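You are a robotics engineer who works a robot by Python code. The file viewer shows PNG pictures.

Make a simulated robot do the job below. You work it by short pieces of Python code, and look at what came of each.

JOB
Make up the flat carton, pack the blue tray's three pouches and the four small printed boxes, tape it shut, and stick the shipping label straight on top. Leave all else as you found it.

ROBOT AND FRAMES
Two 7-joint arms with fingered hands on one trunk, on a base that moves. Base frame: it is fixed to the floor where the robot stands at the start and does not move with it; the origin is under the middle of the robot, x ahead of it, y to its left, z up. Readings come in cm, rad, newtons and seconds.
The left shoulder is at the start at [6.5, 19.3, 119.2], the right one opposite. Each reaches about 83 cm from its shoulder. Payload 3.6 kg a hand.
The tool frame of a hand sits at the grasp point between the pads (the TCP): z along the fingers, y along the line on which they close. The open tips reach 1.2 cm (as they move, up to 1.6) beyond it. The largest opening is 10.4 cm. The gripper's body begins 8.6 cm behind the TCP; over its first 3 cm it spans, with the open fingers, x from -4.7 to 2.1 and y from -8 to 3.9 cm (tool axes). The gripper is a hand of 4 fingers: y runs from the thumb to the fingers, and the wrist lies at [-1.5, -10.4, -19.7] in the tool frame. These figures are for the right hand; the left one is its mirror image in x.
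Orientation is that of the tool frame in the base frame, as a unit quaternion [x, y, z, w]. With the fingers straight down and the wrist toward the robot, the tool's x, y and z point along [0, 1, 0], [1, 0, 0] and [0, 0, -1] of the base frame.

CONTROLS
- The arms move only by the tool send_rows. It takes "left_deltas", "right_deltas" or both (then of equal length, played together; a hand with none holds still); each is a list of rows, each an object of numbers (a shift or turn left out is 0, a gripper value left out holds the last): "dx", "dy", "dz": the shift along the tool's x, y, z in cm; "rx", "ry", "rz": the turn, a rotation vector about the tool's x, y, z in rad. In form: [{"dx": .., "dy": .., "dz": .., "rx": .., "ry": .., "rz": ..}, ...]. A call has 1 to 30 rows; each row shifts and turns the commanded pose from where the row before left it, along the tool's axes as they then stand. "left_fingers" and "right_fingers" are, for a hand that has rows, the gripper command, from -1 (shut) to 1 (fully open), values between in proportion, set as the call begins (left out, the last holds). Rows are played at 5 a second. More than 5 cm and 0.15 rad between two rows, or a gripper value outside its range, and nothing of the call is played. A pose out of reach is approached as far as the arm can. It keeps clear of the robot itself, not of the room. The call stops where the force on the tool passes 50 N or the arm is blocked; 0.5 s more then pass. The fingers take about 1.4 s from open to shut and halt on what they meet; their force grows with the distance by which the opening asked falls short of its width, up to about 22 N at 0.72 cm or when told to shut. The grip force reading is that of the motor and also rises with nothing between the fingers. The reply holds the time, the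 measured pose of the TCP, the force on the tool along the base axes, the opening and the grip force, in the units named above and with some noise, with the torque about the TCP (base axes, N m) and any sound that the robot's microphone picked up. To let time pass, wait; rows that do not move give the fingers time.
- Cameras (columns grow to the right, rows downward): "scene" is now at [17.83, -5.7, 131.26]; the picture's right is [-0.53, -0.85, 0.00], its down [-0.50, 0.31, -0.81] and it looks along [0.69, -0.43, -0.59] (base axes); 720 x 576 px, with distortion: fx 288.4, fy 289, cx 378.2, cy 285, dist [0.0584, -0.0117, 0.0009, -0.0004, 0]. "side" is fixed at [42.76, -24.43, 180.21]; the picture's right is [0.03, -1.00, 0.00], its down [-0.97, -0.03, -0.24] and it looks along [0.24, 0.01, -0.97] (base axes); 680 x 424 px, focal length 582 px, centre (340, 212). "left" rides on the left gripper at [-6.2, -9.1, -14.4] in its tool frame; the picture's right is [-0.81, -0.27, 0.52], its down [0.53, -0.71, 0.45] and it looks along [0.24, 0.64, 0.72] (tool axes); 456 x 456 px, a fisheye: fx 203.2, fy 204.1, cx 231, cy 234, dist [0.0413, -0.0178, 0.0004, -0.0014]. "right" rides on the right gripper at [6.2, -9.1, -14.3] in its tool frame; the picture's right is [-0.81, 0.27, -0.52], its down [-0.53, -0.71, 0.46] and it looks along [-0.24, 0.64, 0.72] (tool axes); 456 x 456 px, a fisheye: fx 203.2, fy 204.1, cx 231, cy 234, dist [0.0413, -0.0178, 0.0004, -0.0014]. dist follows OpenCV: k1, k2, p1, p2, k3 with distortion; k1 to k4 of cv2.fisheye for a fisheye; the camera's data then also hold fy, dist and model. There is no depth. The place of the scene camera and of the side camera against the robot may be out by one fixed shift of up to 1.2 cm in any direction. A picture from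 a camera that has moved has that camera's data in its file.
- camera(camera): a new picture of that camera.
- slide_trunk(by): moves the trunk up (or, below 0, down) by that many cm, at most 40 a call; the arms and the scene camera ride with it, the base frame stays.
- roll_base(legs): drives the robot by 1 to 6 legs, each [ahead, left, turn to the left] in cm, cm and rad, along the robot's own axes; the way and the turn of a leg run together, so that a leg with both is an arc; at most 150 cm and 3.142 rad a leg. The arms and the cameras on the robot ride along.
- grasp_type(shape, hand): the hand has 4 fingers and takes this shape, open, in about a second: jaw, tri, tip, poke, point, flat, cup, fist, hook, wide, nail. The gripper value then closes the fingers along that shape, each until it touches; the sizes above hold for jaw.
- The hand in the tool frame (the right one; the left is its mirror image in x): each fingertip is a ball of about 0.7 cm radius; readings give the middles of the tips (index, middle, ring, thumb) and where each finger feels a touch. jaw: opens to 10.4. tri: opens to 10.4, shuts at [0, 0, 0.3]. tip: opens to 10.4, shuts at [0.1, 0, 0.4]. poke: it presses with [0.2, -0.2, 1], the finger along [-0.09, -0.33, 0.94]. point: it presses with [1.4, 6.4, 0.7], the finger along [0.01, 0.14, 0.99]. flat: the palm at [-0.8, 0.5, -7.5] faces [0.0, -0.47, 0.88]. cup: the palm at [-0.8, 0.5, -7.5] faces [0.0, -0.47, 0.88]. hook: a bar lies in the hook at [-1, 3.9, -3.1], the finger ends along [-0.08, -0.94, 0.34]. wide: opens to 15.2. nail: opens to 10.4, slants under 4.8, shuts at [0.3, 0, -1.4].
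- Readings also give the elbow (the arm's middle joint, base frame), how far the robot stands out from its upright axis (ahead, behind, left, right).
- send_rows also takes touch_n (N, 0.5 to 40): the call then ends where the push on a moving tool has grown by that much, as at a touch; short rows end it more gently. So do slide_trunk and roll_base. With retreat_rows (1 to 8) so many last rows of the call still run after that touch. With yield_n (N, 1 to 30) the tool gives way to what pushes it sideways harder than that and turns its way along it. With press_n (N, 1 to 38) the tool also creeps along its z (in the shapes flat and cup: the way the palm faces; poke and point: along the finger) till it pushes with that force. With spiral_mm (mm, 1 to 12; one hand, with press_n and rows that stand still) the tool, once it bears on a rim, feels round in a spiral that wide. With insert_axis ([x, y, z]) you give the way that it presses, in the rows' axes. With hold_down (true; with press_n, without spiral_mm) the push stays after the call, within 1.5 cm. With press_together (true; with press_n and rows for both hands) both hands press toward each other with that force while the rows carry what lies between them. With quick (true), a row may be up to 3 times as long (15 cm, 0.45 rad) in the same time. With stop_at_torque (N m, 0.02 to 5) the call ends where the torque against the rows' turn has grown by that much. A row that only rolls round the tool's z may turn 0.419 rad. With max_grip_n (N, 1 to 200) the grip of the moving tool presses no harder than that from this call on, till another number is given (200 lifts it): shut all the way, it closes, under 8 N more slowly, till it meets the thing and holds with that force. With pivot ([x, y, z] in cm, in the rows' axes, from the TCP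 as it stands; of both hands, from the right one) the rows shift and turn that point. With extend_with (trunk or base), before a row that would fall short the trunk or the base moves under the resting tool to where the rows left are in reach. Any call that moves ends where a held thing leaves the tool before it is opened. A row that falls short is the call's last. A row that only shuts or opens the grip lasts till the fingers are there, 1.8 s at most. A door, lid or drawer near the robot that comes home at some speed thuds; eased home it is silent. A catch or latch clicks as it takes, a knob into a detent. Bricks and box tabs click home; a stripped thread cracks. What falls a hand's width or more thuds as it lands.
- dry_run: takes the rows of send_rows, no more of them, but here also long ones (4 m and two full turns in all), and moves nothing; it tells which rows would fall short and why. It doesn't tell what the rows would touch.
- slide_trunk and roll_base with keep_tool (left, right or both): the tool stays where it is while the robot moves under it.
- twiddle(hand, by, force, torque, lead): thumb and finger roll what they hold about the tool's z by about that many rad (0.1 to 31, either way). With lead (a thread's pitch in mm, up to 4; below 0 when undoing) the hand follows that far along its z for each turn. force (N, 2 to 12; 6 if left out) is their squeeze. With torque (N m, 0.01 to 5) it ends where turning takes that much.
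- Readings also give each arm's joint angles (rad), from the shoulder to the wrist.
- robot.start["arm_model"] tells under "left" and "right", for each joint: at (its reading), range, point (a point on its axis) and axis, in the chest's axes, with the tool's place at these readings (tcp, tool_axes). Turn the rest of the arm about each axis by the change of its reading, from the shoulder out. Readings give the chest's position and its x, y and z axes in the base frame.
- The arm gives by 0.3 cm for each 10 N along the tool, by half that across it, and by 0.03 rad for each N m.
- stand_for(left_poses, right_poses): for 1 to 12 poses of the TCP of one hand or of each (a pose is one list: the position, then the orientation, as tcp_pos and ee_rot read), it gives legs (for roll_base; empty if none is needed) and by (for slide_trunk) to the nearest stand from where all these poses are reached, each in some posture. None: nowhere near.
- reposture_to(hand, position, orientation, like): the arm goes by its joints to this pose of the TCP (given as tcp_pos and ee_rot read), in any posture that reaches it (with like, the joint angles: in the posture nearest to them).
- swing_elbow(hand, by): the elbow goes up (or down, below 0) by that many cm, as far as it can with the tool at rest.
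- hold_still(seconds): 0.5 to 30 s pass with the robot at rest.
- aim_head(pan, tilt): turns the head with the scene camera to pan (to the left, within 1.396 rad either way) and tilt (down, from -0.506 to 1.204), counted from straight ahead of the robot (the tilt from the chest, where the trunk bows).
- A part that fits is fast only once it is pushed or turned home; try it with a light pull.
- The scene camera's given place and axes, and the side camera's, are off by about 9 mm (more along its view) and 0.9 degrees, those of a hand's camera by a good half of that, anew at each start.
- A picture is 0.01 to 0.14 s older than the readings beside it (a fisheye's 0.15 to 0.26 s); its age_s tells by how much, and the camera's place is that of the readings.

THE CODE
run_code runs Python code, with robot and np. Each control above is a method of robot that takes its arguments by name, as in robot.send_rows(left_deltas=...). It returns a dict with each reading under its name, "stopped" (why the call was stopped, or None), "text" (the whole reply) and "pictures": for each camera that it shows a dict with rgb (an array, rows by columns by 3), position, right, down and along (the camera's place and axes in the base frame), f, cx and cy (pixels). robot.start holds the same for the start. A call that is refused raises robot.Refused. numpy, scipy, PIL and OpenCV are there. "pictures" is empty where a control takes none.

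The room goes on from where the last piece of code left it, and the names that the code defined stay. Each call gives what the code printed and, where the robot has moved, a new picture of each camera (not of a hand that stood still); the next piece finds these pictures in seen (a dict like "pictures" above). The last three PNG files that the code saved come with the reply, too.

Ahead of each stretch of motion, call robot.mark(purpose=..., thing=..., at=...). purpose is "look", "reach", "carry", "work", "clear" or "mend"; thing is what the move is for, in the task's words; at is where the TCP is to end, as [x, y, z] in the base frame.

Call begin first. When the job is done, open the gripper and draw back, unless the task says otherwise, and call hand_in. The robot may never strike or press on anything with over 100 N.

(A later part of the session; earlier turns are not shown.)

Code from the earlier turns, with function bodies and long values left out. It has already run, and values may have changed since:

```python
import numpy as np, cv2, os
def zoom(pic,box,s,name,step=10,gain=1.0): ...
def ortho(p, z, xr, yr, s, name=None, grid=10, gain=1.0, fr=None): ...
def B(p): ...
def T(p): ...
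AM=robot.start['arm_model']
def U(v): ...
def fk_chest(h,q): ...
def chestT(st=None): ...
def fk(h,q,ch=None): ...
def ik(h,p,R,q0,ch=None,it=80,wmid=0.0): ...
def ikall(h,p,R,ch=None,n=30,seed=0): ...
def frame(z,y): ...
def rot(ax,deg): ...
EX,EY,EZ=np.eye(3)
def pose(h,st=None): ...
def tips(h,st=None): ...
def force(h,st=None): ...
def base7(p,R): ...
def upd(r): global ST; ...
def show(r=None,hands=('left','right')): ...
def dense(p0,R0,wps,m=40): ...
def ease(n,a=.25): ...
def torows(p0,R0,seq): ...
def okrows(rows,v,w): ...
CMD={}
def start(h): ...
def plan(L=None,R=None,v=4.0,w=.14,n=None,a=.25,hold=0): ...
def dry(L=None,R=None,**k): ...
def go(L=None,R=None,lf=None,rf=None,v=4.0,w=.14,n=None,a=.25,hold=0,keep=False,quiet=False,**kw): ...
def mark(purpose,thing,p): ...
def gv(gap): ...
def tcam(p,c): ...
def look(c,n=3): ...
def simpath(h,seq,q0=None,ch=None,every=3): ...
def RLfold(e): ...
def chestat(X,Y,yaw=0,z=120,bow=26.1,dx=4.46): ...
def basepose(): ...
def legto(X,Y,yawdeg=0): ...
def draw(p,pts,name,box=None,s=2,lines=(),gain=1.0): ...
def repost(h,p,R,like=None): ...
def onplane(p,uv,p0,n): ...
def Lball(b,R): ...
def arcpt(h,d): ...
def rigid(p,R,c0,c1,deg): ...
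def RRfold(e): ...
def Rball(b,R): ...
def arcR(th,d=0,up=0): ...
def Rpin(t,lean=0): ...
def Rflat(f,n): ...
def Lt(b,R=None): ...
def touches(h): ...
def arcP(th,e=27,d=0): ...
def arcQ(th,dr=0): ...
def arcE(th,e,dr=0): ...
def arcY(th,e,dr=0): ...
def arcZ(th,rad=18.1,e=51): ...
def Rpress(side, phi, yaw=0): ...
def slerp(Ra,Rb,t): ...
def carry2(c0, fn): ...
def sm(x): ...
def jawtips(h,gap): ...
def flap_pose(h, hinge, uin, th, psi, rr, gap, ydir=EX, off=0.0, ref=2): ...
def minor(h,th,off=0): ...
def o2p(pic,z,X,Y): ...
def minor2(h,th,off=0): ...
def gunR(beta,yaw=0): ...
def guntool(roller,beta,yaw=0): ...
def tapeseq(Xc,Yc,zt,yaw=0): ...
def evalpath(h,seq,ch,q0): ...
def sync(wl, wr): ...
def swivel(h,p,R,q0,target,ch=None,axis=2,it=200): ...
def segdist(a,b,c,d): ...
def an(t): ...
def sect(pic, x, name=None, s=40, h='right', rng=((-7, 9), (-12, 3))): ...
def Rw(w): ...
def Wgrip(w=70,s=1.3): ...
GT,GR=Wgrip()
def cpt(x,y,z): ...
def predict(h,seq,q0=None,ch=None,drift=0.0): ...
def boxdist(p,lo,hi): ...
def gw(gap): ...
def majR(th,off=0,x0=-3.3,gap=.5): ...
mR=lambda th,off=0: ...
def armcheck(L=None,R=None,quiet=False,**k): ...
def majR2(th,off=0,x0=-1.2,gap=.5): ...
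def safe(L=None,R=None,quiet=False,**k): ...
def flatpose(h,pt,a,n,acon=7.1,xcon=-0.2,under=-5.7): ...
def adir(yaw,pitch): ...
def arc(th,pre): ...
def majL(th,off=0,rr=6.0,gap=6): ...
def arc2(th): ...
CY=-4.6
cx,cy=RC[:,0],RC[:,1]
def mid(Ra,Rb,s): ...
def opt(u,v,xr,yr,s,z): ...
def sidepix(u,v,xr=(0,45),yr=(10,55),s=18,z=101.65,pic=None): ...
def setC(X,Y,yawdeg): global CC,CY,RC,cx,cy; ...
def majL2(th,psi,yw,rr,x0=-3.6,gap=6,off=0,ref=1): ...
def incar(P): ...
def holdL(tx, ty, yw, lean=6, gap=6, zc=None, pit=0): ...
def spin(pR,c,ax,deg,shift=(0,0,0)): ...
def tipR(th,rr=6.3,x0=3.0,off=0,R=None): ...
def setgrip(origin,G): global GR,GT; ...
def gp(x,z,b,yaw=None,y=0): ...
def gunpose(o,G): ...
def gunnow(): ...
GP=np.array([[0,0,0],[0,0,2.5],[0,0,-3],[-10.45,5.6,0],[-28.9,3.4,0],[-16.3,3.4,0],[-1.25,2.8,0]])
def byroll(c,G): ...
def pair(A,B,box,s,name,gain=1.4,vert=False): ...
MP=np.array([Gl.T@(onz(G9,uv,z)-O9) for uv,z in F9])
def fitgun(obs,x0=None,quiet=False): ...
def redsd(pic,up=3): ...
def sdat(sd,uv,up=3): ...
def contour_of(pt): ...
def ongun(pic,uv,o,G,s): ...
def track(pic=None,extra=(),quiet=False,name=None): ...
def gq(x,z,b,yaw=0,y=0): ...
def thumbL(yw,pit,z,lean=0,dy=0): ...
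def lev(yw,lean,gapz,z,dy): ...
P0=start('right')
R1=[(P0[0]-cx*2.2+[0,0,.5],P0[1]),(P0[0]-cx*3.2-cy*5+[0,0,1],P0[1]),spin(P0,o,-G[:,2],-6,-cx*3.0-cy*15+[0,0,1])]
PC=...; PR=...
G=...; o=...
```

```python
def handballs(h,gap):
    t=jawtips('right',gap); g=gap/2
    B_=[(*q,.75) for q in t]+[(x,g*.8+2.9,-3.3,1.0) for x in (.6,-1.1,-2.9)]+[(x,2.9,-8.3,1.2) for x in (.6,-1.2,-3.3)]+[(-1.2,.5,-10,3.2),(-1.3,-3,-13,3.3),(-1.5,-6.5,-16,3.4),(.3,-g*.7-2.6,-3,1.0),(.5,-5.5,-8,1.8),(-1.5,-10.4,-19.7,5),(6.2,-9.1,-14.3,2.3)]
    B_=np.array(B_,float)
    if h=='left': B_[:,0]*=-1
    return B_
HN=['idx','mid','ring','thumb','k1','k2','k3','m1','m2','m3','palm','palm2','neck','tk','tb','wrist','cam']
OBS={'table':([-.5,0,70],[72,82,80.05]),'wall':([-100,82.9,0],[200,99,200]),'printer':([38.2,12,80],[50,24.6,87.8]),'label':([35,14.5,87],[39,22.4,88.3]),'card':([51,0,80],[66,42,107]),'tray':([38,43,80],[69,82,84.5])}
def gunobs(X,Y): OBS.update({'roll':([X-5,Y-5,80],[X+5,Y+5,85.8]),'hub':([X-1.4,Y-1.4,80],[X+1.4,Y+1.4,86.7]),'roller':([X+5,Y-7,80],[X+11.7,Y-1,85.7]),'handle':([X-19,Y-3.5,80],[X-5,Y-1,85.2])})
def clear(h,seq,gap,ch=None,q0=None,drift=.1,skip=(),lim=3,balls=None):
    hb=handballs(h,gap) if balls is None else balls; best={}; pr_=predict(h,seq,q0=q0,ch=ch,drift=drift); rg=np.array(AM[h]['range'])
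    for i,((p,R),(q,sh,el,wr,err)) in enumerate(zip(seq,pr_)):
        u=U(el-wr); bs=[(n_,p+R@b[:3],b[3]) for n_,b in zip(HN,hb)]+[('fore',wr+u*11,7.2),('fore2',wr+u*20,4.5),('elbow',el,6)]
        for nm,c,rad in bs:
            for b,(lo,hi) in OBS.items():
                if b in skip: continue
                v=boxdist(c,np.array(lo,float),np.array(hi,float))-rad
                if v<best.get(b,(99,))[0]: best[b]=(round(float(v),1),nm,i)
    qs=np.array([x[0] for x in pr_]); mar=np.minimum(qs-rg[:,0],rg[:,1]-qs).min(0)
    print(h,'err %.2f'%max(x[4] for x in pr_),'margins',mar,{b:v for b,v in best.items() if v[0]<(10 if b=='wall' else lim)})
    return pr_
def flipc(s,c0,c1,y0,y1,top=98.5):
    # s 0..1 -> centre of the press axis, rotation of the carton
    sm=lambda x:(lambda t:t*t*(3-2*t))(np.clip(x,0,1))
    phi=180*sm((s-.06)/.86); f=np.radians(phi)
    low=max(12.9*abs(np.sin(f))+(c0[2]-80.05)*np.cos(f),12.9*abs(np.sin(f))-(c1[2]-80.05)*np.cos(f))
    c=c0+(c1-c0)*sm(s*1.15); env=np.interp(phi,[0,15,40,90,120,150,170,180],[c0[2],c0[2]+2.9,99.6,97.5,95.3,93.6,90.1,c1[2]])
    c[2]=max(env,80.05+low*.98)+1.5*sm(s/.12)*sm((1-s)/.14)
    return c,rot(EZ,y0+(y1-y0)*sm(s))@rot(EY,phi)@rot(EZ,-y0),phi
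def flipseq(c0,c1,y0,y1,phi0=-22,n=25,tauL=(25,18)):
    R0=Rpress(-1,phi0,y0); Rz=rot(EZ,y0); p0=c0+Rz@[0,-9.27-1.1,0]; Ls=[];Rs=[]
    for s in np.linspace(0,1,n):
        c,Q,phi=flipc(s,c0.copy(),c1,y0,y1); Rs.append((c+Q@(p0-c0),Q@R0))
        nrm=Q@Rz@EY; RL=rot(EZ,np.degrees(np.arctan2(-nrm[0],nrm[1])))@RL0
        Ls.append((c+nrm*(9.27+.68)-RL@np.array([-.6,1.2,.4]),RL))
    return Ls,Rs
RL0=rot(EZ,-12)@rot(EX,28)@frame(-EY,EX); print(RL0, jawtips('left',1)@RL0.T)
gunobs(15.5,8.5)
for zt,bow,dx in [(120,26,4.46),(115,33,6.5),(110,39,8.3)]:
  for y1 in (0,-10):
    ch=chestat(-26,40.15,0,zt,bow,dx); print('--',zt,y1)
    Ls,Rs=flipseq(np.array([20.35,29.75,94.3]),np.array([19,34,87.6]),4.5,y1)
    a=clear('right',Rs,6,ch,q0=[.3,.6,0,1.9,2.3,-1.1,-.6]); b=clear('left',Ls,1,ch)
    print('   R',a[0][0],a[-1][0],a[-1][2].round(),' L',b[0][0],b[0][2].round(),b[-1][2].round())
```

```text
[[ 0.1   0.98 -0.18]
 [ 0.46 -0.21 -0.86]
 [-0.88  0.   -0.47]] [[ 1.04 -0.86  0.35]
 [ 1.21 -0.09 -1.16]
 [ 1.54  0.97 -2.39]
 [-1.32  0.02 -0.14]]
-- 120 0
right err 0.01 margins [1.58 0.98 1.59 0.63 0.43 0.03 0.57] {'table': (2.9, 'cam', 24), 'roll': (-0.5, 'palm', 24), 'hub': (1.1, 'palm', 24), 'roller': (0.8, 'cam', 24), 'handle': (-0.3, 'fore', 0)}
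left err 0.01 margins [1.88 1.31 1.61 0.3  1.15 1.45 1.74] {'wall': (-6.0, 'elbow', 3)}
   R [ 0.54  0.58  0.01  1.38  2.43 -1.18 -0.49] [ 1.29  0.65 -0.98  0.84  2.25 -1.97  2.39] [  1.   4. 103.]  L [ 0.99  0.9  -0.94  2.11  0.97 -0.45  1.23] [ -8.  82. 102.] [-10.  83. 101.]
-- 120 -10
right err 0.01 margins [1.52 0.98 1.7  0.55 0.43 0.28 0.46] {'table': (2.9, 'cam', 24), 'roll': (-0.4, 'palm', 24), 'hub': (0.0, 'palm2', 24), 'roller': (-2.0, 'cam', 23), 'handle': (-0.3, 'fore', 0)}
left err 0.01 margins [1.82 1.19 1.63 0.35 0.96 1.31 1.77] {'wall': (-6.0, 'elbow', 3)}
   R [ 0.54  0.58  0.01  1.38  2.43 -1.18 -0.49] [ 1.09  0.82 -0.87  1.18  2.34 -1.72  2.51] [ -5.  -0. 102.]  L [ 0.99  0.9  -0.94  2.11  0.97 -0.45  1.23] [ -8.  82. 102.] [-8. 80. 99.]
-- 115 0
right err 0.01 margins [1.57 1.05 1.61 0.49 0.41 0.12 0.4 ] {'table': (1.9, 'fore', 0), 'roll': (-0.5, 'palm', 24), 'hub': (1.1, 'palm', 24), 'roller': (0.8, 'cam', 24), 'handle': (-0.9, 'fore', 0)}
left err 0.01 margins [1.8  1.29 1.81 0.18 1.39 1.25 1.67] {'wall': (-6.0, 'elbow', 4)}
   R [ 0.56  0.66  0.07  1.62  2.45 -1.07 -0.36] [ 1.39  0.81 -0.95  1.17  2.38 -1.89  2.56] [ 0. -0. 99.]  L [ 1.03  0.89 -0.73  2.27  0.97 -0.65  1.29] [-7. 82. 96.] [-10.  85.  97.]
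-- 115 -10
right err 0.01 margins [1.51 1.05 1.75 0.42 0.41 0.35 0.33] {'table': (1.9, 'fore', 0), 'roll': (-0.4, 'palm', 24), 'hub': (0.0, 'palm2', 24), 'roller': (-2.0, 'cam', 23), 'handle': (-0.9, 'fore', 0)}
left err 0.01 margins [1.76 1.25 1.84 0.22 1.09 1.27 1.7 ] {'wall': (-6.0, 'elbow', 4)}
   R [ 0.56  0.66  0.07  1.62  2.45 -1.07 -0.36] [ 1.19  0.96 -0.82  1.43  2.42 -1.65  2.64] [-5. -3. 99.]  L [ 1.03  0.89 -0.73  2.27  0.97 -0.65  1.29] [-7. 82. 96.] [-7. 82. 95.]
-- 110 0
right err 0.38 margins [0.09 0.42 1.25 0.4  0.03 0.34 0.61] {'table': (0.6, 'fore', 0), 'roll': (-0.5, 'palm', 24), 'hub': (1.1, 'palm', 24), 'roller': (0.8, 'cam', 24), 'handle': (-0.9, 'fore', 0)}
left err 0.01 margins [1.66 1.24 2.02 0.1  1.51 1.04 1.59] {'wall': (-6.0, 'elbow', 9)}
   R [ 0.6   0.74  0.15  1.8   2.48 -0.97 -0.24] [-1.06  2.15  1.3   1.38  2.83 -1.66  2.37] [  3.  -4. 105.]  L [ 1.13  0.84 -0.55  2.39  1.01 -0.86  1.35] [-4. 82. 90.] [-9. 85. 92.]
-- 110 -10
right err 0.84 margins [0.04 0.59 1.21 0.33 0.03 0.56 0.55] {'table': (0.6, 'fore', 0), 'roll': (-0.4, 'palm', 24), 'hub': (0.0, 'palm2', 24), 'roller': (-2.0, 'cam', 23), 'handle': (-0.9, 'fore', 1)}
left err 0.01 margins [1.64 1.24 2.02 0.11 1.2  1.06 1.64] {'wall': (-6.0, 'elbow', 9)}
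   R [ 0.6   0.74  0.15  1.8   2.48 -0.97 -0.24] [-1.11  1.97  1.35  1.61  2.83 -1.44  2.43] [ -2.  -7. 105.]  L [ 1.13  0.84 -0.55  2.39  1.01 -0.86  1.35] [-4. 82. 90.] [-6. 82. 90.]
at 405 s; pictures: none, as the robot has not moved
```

```python
def interp(ws,n=4):
    return [((1-s)*a[0]+s*b[0],mid(a[1],b[1],s)) for a,b in zip(ws[:-1],ws[1:]) for s in np.linspace(0,1,n+1)[1:]]
def chz(z,X=-26,Y=40.15,yaw=0): return chestat(X,Y,yaw,z,np.interp(z,[105,110,115,120,126.3,130],[44,39,33,26,17,11.8]),np.interp(z,[105,110,115,120,126.3,130],[9.8,8.3,6.5,4.46,1.75,.1]))
def ride(h,pR,q,z0,z1,drift=.1,**k):
    for s in np.linspace(0,1,6)[1:]:
        x=predict(h,[(pR[0]+[0,0,(z1-z0)*s],pR[1])],q0=q,ch=chz(z0+(z1-z0)*s,**k),drift=drift)[0]; q=x[0]
    return x
for psi,yw in [(50,-8),(50,5),(55,0),(55,10),(45,10)]:
  for Ye,y1 in [(34,0)]:
    RL0=rot(EZ,yw)@rot(EX,psi)@frame(-EY,EX)
    Ls,Rs=flipseq(np.array([20.35,29.75,94.3]),np.array([19,Ye,87.6]),4.5,y1)
    pre=(Ls[0][0]+cy*1.5+[0,0,10],Ls[0][1]); pl,Rl=pose('left')
    for dr in (.0,.2):
        a=predict('left',interp([(pl,Rl),(pl+[1,2,3],Rl),pre]),drift=dr); x=ride('left',pre,a[-1][0],130,120,dr)
        b=predict('left',Ls,q0=x[0],ch=chz(120),drift=dr/2)
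        print(psi,yw,dr,'pre',a[-1][2].round(),'down',x[2].round(),'max',max(y[2][1] for y in b).round(1),'end',b[-1][2].round(),b[-1][0],(jawtips('left',1)@RL0.T)[:,1])
```

```text
50 -8 0.0 pre [ -8.  79. 112.] down [ -6.  80. 100.] max 82.4 end [ -9.  82. 100.] [ 0.87  0.88 -0.81  2.14  0.78 -0.78  1.09] [-0.87  0.41  1.87 -0.  ]
50 -8 0.2 pre [ -8.  79. 111.] down [-6. 79. 99.] max 82.2 end [ -9.  82. 100.] [ 0.85  0.86 -0.79  2.14  0.79 -0.79  1.07] [-0.87  0.41  1.87 -0.  ]
50 5 0.0 pre [ -8.  78. 110.] down [-6. 78. 98.] max 80.7 end [-11.  80.  98.] [ 0.75  0.8  -0.77  2.25  0.42 -0.94  1.42] [-0.6   0.69  2.18 -0.3 ]
50 5 0.2 pre [ -9.  77. 109.] down [-7. 77. 96.] max 80.1 end [-12.  80.  97.] [ 0.71  0.77 -0.71  2.25  0.43 -0.96  1.37] [-0.6   0.69  2.18 -0.3 ]
55 0 0.0 pre [ -7.  78. 111.] down [-5. 78. 99.] max 80.6 end [-9. 80. 98.] [ 0.83  0.8  -0.79  2.23  0.51 -1.    1.3 ] [-0.72  0.67  2.22 -0.17]
55 0 0.2 pre [ -7.  77. 110.] down [-5. 77. 98.] max 80.7 end [-9. 80. 98.] [ 0.83  0.81 -0.8   2.23  0.51 -1.    1.3 ] [-0.72  0.67  2.22 -0.17]
55 10 0.0 pre [ -7.  76. 109.] down [-5. 75. 97.] max 78.8 end [-10.  79.  97.] [ 0.78  0.74 -0.8   2.29  0.29 -1.15  1.49] [-0.5   0.87  2.41 -0.39]
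55 10 0.2 pre [ -7.  75. 108.] down [-5. 74. 96.] max 78.6 end [-10.  79.  96.] [ 0.76  0.72 -0.78  2.29  0.29 -1.16  1.47] [-0.5   0.87  2.41 -0.39]
45 10 0.0 pre [-10.  77. 109.] down [-8. 77. 96.] max 80.6 end [-13.  80.  97.] [ 0.67  0.8  -0.75  2.26  0.3  -0.88  1.56] [-0.48  0.7   2.11 -0.43]
45 10 0.2 pre [-10.  77. 108.] down [-9. 76. 95.] max 79.0 end [-14.  79.  95.] [ 0.59  0.72 -0.63  2.26  0.34 -0.92  1.43] [-0.48  0.7   2.11 -0.43]
at 405 s; pictures: none, as the robot has not moved
```

```python
RL0=rot(EZ,2)@rot(EX,50)@frame(-EY,EX)
for X,Y,yaw,z in [(-26,40.15,0,120),(-26,32,0,120),(-26,32,12,124),(-26,30,15,126),(-26,28,10,123)]:
    ch=chz(z,X,Y,yaw); print('--',X,Y,yaw,z)
    Ls,Rs=flipseq(np.array([20.35,29.75,94.3]),np.array([18.5,33,87.6]),4.5,-3,n=28)
    a=clear('right',Rs,6,ch,q0=[.3,.6,0,1.9,2.3,-1.1,-.6],lim=1.5)
    q0=ik('left',*Ls[0],np.array([.6,.3,-.4,2.2,.6,-1.4,1.1]),ch)[0]
    eq=predict('left',[Ls[0]]*150,q0=q0,ch=ch,drift=.3)[-1]; eq2=predict('left',[Ls[-1]]*150,q0=q0,ch=ch,drift=.3)[-1]
    x=predict('left',Ls,q0=q0,ch=ch,drift=.1)
    print('   left start',x[0][0],x[0][2].round(),'end',x[-1][2].round(),'equil',eq[2].round(),eq2[2].round(),' R end',a[-1][0])
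```

```text
-- -26 40.15 0 120
right err 0.01 margins [1.55 0.97 1.64 0.61 0.43 0.1  0.54] {'roll': (-0.5, 'palm', 27), 'hub': (0.1, 'palm', 27), 'roller': (-1.5, 'cam', 26), 'handle': (-0.3, 'fore', 0)}
   left start [ 0.68  0.33 -0.46  2.34  0.38 -1.42  1.11] [-10.  68.  90.] end [-13.  76.  94.] equil [-6. 76. 96.] [-12.  78.  96.]  R end [ 1.22  0.73 -0.93  0.97  2.28 -1.91  2.43]
-- -26 32 0 120
right err 0.01 margins [1.61 0.88 1.57 0.46 0.53 0.3  0.43] {'roll': (-0.5, 'palm', 27), 'hub': (0.1, 'palm', 27), 'roller': (-1.5, 'cam', 26), 'handle': (0.6, 'fore', 0)}
   left start [ 0.57  0.51 -0.22  2.36  0.64 -1.33  1.  ] [-14.  66.  92.] end [-17.  72.  96.] equil [-11.  74. 100.] [-15.  76. 101.]  R end [ 1.21  0.67 -0.99  1.14  2.31 -1.71  2.54]
-- -26 32 12 124
right err 0.01 margins [1.15 0.88 1.77 0.47 0.43 0.3  0.54] {'roll': (-0.5, 'palm', 27), 'hub': (0.1, 'palm', 27), 'roller': (-1.5, 'cam', 26)}
   left start [ 0.63  0.36 -0.47  2.09  0.62 -1.21  0.85] [-17.  64.  95.] end [-19.  69.  98.] equil [-15.  71. 101.] [-17.  72. 101.]  R end [ 0.89  0.8  -0.8   1.09  2.29 -1.7   2.42]
-- -26 30 15 126
right err 0.01 margins [1.09 0.84 1.78 0.49 0.43 0.33 0.59] {'roll': (-0.5, 'palm', 27), 'hub': (0.1, 'palm', 27), 'roller': (-1.5, 'cam', 26)}
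   left start [ 0.61  0.37 -0.5   1.98  0.68 -1.13  0.76] [-19.  62.  98.] end [-20.  67. 100.] equil [-17.  69. 103.] [-19.  69. 103.]  R end [ 0.81  0.78 -0.79  1.03  2.29 -1.67  2.38]
-- -26 28 10 123
right err 0.01 margins [1.33 0.83 1.67 0.41 0.5  0.41 0.47] {'roll': (-0.5, 'palm', 27), 'hub': (0.1, 'palm', 27), 'roller': (-1.5, 'cam', 26)}
   left start [ 0.61  0.47 -0.34  2.14  0.74 -1.22  0.82] [-18.  62.  95.] end [-19.  67.  98.] equil [-16.  71. 102.] [-18.  71. 102.]  R end [ 0.98  0.76 -0.89  1.18  2.32 -1.6   2.5 ]
at 405 s; pictures: none, as the robot has not moved
```

```python
pl,Rl=start('left'); Lw=[(pl+[0,1,4.5],Rl)]
print(legto(-26,30,15))
if safe(L=Lw,v=2.5):
    mark('clear','carton',Lw[-1][0]); r=go(L=Lw,v=2.5)
    if not r['stopped']:
        mark('carry','tape gun',np.array([14.5,8.2,84.4]))
        r=robot.roll_base(legs=[legto(-26,30,15)] if np.ndim(legto(-26,30,15))==1 else legto(-26,30,15)); upd(r); show(r); CMD.clear(); print(basepose())
PS=look('side'); PC=look('scene'); ortho(PS,101.8,(0,45),(10,55),18,'a.png',grid=5,gain=1.3)
```

```text
[-1.39, -10.07, 0.263]
left clear {'wall': (6.3, 'elbow', 0)} end elbow [[-4.0, 71.0, 109.0], [-4.0, 70.0, 109.0]] q [ 0.9   0.43 -1.02  2.35  0.2  -1.62  1.54]
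t 406.2 stopped: None
  > right_touch: [[0.75, 5.77, -1.01], [-0.8, 5.49, 0.43], -, [-0.04, -4.72, -1.34]]
  > left joints allow a turn about the tool's z of: [1.396, -0.524]
  > stops so far: 2
left p [ 13.77  35.97 107.15] z [ 0.19 -0.47 -0.86] y [0.98 0.14 0.14] F [ 0.49 -0.1   0.6 ] M [ 0.01 -0.    0.02] gap 6.03 grip 0.1
    q [ 0.9   0.44 -1.04  2.33  0.19 -1.6   1.56] elbow [ -3.99  70.61 108.59]
    err left [ 0.19  0.06 -0.98] 0.5 rows 2
t 408.2 stopped: None
  > right_touch: [[0.83, 5.68, -0.97], [-0.8, 5.42, 0.43], [-2.51, 4.67, 0.16], [-0.04, -4.72, -1.42]]
  > stops so far: 2
left p [ 13.33  36.63 107.06] z [ 0.31 -0.4  -0.86] y [0.91 0.39 0.14] F [-0.71  0.11  0.4 ] M [-0.02  0.02  0.01] gap 6.03 grip 0.1
    q [ 0.9   0.44 -1.04  2.33  0.19 -1.6   1.56] elbow [-12.95  65.39 108.16]
right p [  8.57  10.07 107.95] z [-0.33  0.95 -0.  ] y [0.93 0.32 0.2 ] F [-0.19 -0.31 -4.  ] M [-0.01 -0.07  0.02] gap 9.84 grip 21.5
    q [-0.33  0.68  0.48  1.75  2.52 -1.26 -0.27] elbow [-22.93 -10.6  108.26]
(array([-25.92,  30.23]), np.float64(0.26884165449459374))
at 408 s; pictures: scene, right, left, side, a.png
```

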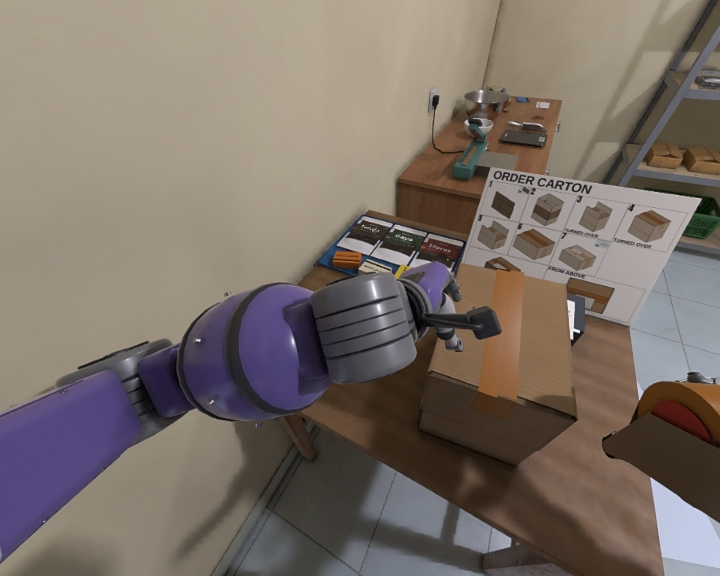

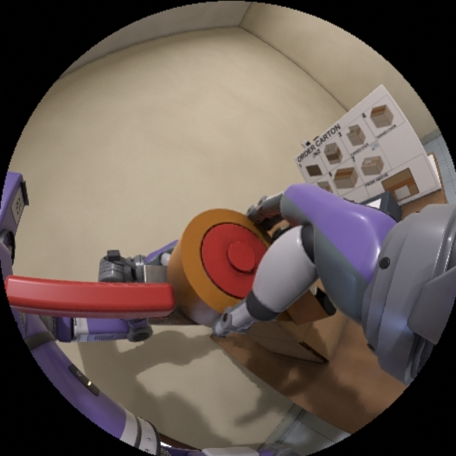

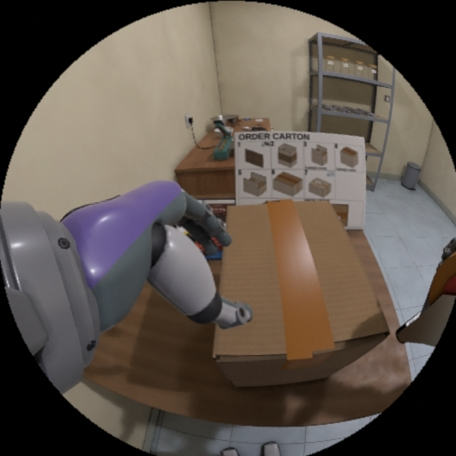

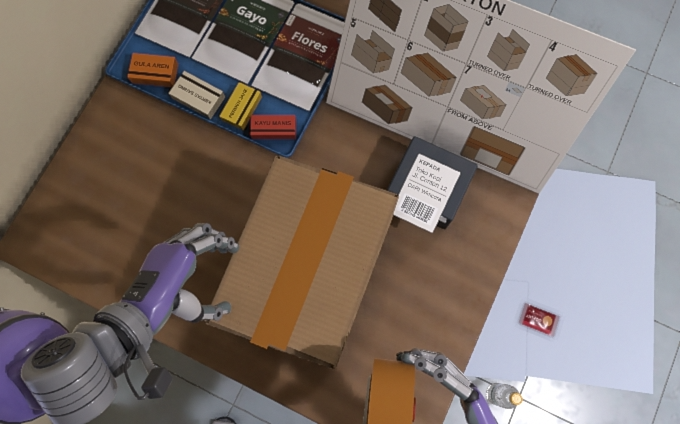

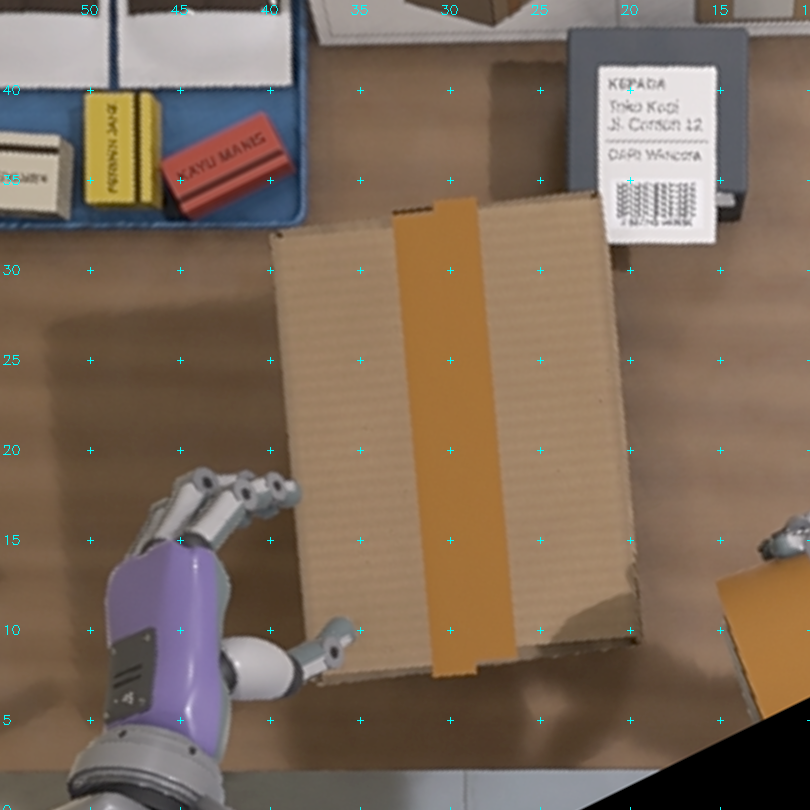

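```python
setC(20.45,29.65,5.35); PARK=np.array([14.5,8.2,83.15]); gunobs(14.5,8.2)
Ls,Rs=flipseq(np.array([20.45,29.65,93.6]),np.array([20,34.5,88.2]),CY,-2,n=29)
o,G=gunnow(); I3=np.eye(3)
RW=[byroll([11,7.8,105],mid(G,I3,.35)),byroll([13.5,7.8,98],mid(G,I3,.78)),byroll(PARK+[0,0,7.5],I3)]
pl,Rl=pose('left'); pre=(Ls[0][0]+cy*1.6+[0,0,4],Ls[0][1])
LW=[(pl+[2,4.5,0],mid(Rl,pre[1],.4)),(pre[0]+[-1.5,1.5,5],mid(Rl,pre[1],.8)),pre]
fl,fr=sync(LW,RW); rows,seq=plan(L=fl,R=fr,v=3.5,w=.11)
for (p,R),(q,Q) in zip(seq['left'][::2],seq['right'][::2]):
    G_=Q@GR.T; P=q-G_@GT+GP@G_.T; print(incar(jawtips('left',3)@R.T+p)[[0,3]].round(1).tolist(),'gun low',P[:,2].min().round(1),'maxY',P[:,1].max().round(1),'hend',P[4].round())
print(safe(L=fl,R=fr,v=3.5,w=.11))
ch=chz(126,-25.9,30.2,15.4); _=clear('right',Rs,6,ch,q0=[.3,.6,0,1.9,2.3,-1.1,-.6],lim=2.5)
```

```text
[[-4.0, 7.9, 107.3], [-8.4, 7.1, 106.5]] gun low 96.5 maxY 14.0 hend [ -5.   7. 120.]
[[-3.3, 9.0, 107.3], [-7.8, 8.3, 106.6]] gun low 95.8 maxY 11.7 hend [ -5.   6. 119.]
[[-2.4, 10.6, 107.3], [-6.9, 10.1, 106.6]] gun low 94.8 maxY 8.4 hend [ -5.   6. 117.]
[[-1.7, 11.7, 107.2], [-6.2, 11.4, 106.7]] gun low 94.0 maxY 7.8 hend [ -5.   6. 114.]
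[[-1.2, 12.6, 106.5], [-5.7, 12.4, 105.9]] gun low 93.3 maxY 7.8 hend [ -5.   7. 110.]
[[-0.8, 13.2, 104.8], [-5.3, 13.1, 104.4]] gun low 92.6 maxY 7.8 hend [ -5.   7. 106.]
[[-0.4, 13.4, 102.8], [-4.9, 13.5, 102.4]] gun low 91.7 maxY 7.8 hend [ -5.   7. 101.]
[[0.3, 12.7, 100.2], [-4.2, 12.9, 99.8]] gun low 89.8 maxY 8.0 hend [-4.  6. 96.]
[[0.9, 11.8, 98.1], [-3.6, 12.2, 97.8]] gun low 88.1 maxY 8.2 hend [-4.  6. 92.]
left clear {'wall': (5.0, 'elbow', 12)} end elbow [[-18.0, 70.0, 110.0], [-18.0, 70.0, 109.0]] q [ 0.78  0.64 -0.91  1.88  0.77 -0.82  1.05]
right clear {} end elbow [[-16.0, -15.0, 114.0], [-17.0, -12.0, 110.0]] q [-0.15  0.86  0.26  1.93  1.39 -1.14 -0.73]
True
right err 0.01 margins [1.12 0.84 1.76 0.52 0.42 0.3  0.58] {'roll': (0.0, 'wrist', 0), 'hub': (1.8, 'neck', 0), 'roller': (1.2, 'neck', 0), 'handle': (1.6, 'fore', 0)}
at 408 s; pictures: scene, side
```

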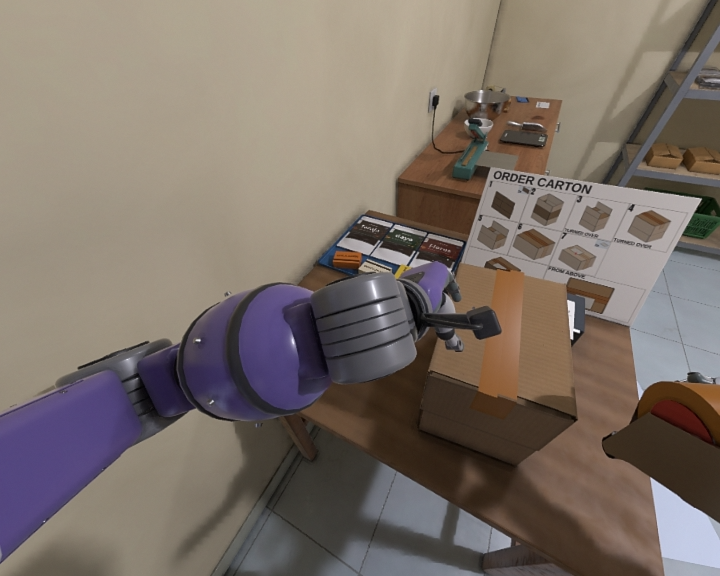

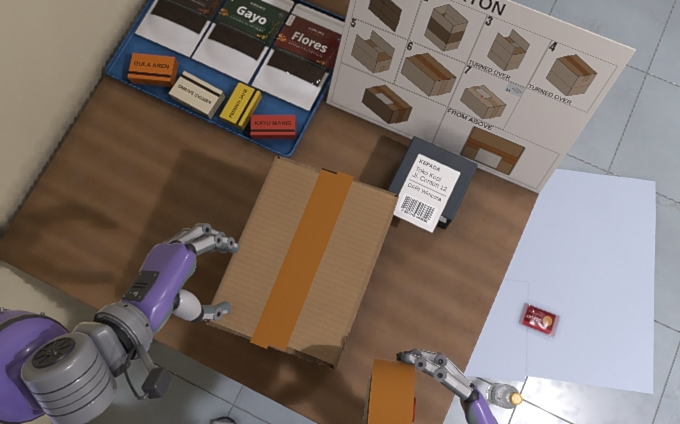

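```python
r=go(L=fl,R=fr,v=3.5,w=.11,lf=gv(1))
if not r['stopped']:
    r=robot.slide_trunk(by=-4); upd(r); show(r); CMD.clear()
PR=look('right'); o,G=track(PR,name='a.png'); print(o,G); PS=look('side'); PC=look('scene')
P=o+GP@G.T; draw(PC,P,'b.png',(540,330,720,576),4,gain=1.3); draw(PS,P,'c.png',(340,260,520,424),5,gain=1.3)
```

```text
t 413.0 stopped: None
  > right_touch: [[0.84, 5.76, -0.88], [-0.62, 5.46, 0.4], -, [0.0, -4.78, -1.41]]
  > left joints allow a turn about the tool's z of: [0.349, -2.443]
  > right joints allow a turn about the tool's z of: [3.142, -2.967]
  > stops so far: 2
left p [17.99 41.76 97.42] z [ 0.08 -0.64 -0.77] y [ 0.99  0.13 -0.  ] F [-0.15 -0.4   1.2 ] M [ 0.03  0.01 -0.03] gap 0.82 grip 0.0
    q [ 0.8   0.65 -0.94  1.88  0.77 -0.81  1.08] elbow [-18.13  70.18 109.44]
right p [14.59  7.58 91.95] z [-0.01  0.08 -1.  ] y [0.51 0.86 0.07] F [-0.3   0.41 -4.6 ] M [-0.01 -0.08  0.02] gap 9.84 grip 22.0
    q [-0.22  1.02  0.19  1.93  1.49 -0.96 -0.71] elbow [-16.08 -14.95 114.22]
    err left [-0.1   0.05 -0.1 ] 0.3 rows 18
    err right [ 0.05 -0.02  0.08] 0.3 rows 18
t 414.1 stopped: None
  > right_touch: [[0.88, 5.66, -0.87], [-0.65, 5.52, 0.39], -, [-0.06, -4.72, -1.44]]
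  > stops so far: 2
left p [18.06 41.75 93.66] z [ 0.08 -0.64 -0.77] y [ 0.99  0.13 -0.  ] F [-0.29 -0.57  0.5 ] M [-0.   -0.02  0.  ] gap 0.82 grip 0.0
    q [ 0.69  0.53 -0.65  2.    0.71 -1.    0.92] elbow [-19.08  66.92 100.58]
right p [14.6   7.51 87.95] z [-0.01  0.08 -1.  ] y [0.51 0.86 0.06] F [ 0.43 -0.68 -3.4 ] M [-0.   -0.07  0.01] gap 9.84 grip 22.2
    q [-0.24  1.    0.31  2.01  1.49 -0.95 -0.72] elbow [-15.98 -14.47 110.48]
shift [-0.03 -0.27  0.43] turn [-1.09 -2.93 -1.63] rms 1.01 roller [  1.76 -27.98  87.85] beta -3.2 axis [-0.05  0.03  1.  ]
[24.81  1.96 87.85] [[ 1.    0.03 -0.06]
 [-0.03  1.    0.02]
 [ 0.06 -0.02  1.  ]]
at 414 s; pictures: scene, right, left, side, a.png, b.png, c.png
```

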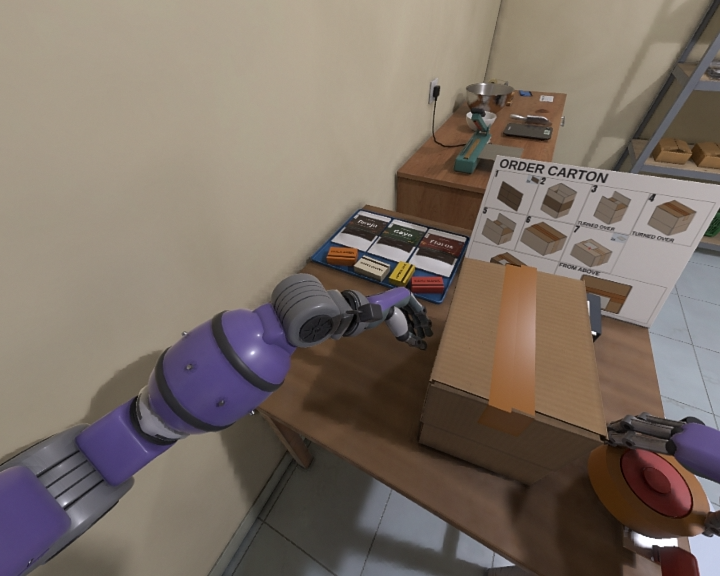

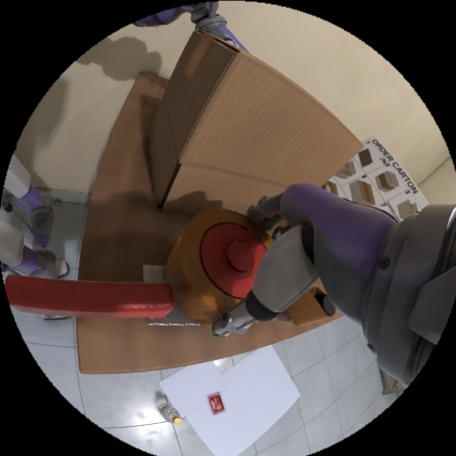

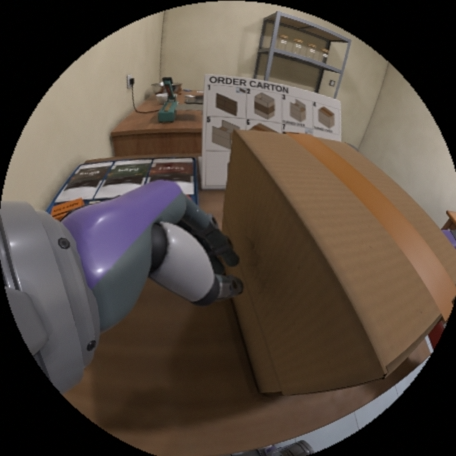

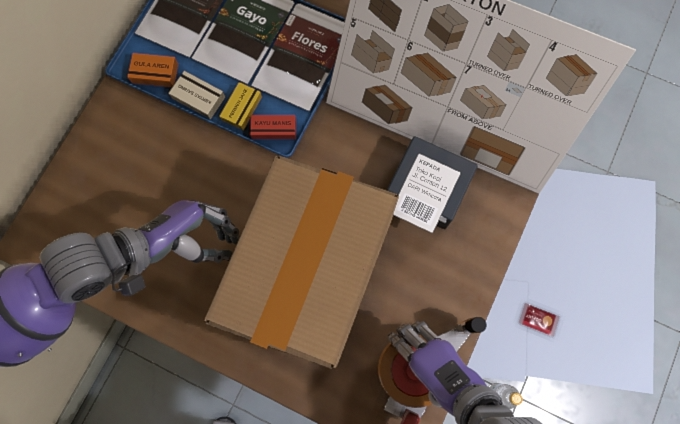

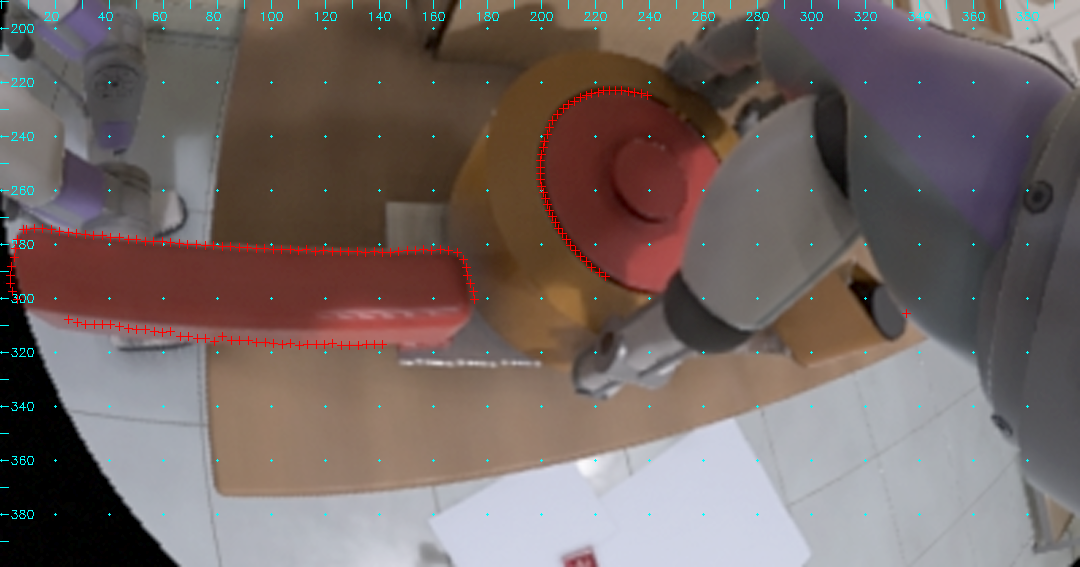

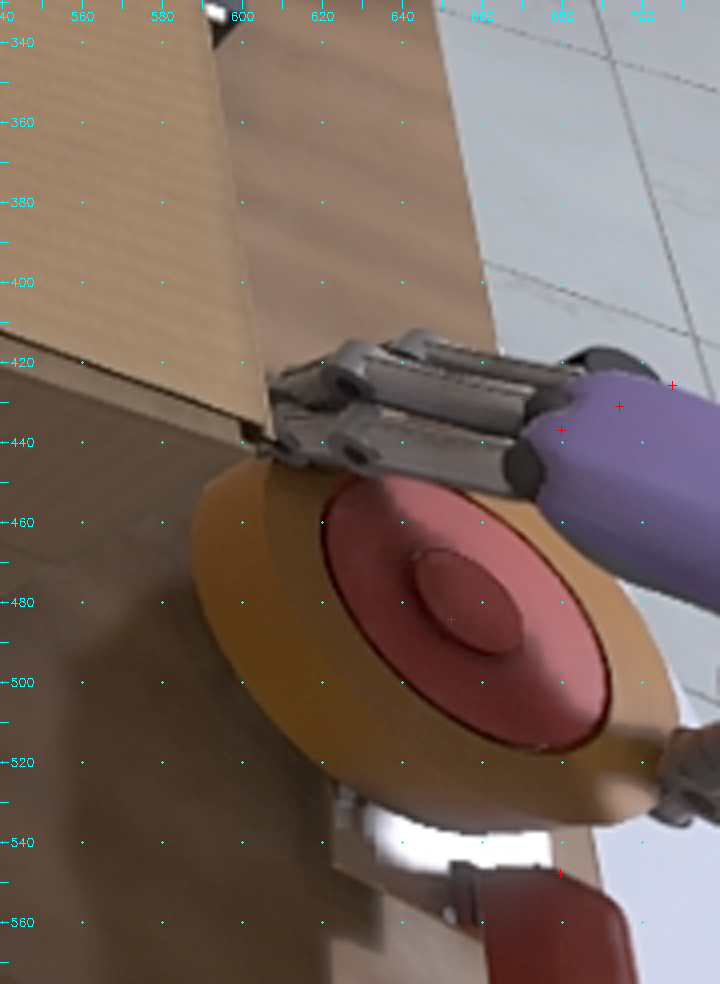

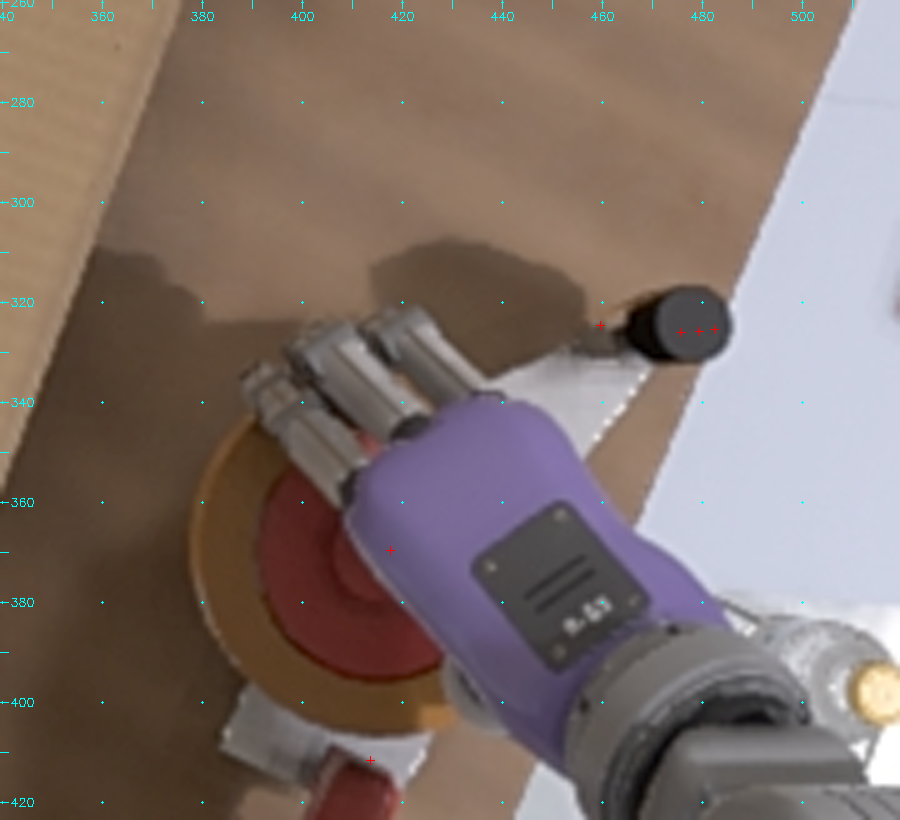

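```python
pr,Rr=start('right')
r=go(R=[(pr-[0,0,2.4],Rr)],v=1.5,quiet=True)
r=go(R=[(pr-[0,0,4.2],Rr)],v=.4,touch_n=3.5)
print(gunnow()[0])
```

```text
t 416.7 stopped: stopped in row 6 (right hand): the force on the tool changed by as much as was asked; the commanded pose now lies on the row's line, as far along as the tool got
  > right_touch: [[0.94, 5.77, -0.95], [-0.66, 5.51, 0.35], -, [-0.12, -4.75, -1.37]]
  > right joints allow a turn about the tool's z of: [3.316, -2.967]
  > stops so far: 2
  > stopped in row 6 (right hand): the force on the tool changed by as much as was asked; the commanded pose now lies on the row's line, as far along as the tool got
right p [14.54  7.5  84.31] z [-0.02  0.08 -1.  ] y [0.51 0.86 0.06] F [ 0.46 -1.   -2.4 ] M [-0.08  0.02  0.04] gap 9.83 grip 22.2
    q [-0.18  0.96  0.2   1.93  1.46 -0.91 -0.79] elbow [-15.7  -13.83 108.99]
    err right [-0.06 -0.01  0.56] 0.3 rows 6
[24.95  2.51 83.11]
at 417 s; pictures: scene, right, side
```

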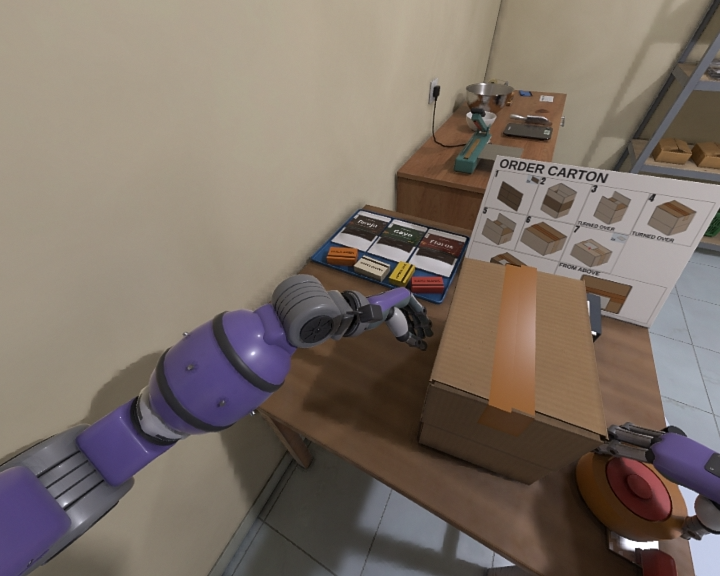

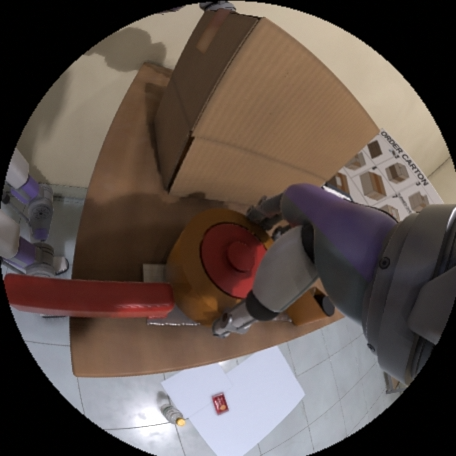

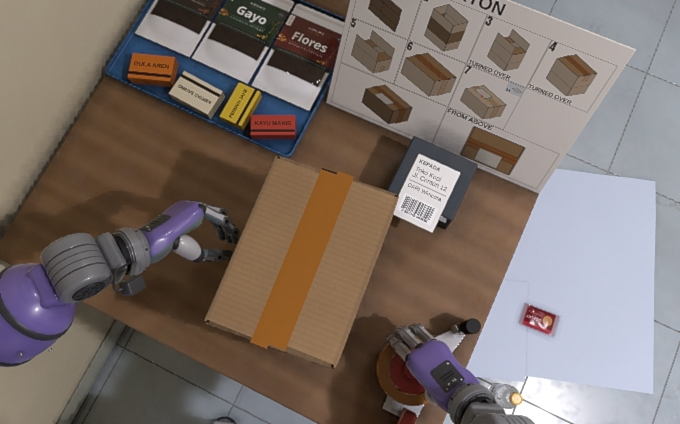

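```python
mark('clear','tape gun',np.array([15,7.5,94]))
r=robot.send_rows(right_deltas=[{}],right_fingers=gw(13.6)); upd(r); show(r,('right',)); CMD.pop('right',None)
pr,Rr=start('right')
r=go(R=[(pr+[0,0,4],Rr),(pr+[1,0,9],Rr)],v=3)
if not r['stopped']:
    r=robot.grasp_type(shape='jaw',hand='right'); upd(r)
PS=look('side'); PC=look('scene'); PR=look('right'); ortho(PR,85.65,(-5,32),(-2,20),22,'a.png',grid=5,gain=1.3)
Ls,Rs=flipseq(np.array([20.45,29.65,93.6]),np.array([20,34.5,88.2]),CY,-2,phi0=-14,n=29)
OBS['carton']=([7,20.2,80],[34,40,102])
pr,Rr=pose('right'); preR=(Rs[0][0]-cy*1.4,Rs[0][1])
RW=[(np.array([18,11.5,96]),mid(Rr,preR[1],.45)),(preR[0]+[0,-2.5,1],mid(Rr,preR[1],.9)),preR]
rows,seq=plan(R=RW,v=3.5,w=.13); a=clear('right',seq['right'],7); OBS.pop('carton'); b=clear('right',Rs,6,q0=a[-1][0]); c=clear('left',Ls,1)
print(a[-1][0],b[-1][0],c[-1][2],safe(R=RW,v=3.5,w=.13))
```

```text
t 418.4 stopped: None
  > left_mean force: [-0.24, -0.04, -0.02]
  > right_mean force: [-0.09, 0.12, -0.17]
  > right joints allow a turn about the tool's z of: [3.316, -2.967]
  > stops so far: 2
right p [14.53  7.51 84.3 ] z [-0.02  0.08 -1.  ] y [0.51 0.86 0.06] F [-0.22  0.01 -0.4 ] M [-0.03 -0.    0.  ] gap 13.89 grip 0.0
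    q [-0.18  0.96  0.2   1.92  1.47 -0.91 -0.79] elbow [-15.7  -13.83 108.99]
t 419.8 stopped: None
  > right joints allow a turn about the tool's z of: [1.745, -2.967]
  > stops so far: 2
right p [15.31  7.58 93.47] z [-0.02  0.08 -1.  ] y [0.51 0.86 0.06] F [0.59 0.16 0.9 ] M [-0.02  0.01 -0.01] gap 13.92 grip 0.0
    q [-0.25  1.06  0.45  2.08  1.55 -1.04 -0.62] elbow [-14.88 -15.72 112.14]
    err right [-0.22  0.07  0.17] 0.0 rows 4
right err 0.00 margins [0.91 0.8  2.11 0.44 0.62 0.85 2.39] {'roll': (1.7, 'neck', 15), 'roller': (2.0, 'neck', 15), 'handle': (2.3, 'fore', 15), 'carton': (0.7, 'mid', 15)}
right err 0.01 margins [1.16 0.76 1.87 0.51 0.63 0.18 0.47] {'table': (2.0, 'cam', 28), 'roll': (0.4, 'palm', 28), 'hub': (2.2, 'neck', 0), 'roller': (1.7, 'cam', 28), 'handle': (1.5, 'fore', 0)}
left err 0.00 margins [1.85 0.9  1.83 0.43 1.81 0.85 2.01] {'wall': (6.8, 'elbow', 18)}
right clear {'table': (4.8, 'forearm', 15)} end elbow [[-14.0, -2.0, 98.0], [-14.0, 3.0, 96.0]] q [ 0.23  0.31  0.39  1.41  2.1  -1.21 -0.39]
[ 0.2   0.4   0.28  1.41  2.24 -1.13 -0.45] [ 0.89  0.66 -0.7   0.86  2.22 -1.83  2.49] [-18.41  69.13 102.21] True
at 421 s; pictures: scene, right, side, a.png
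```

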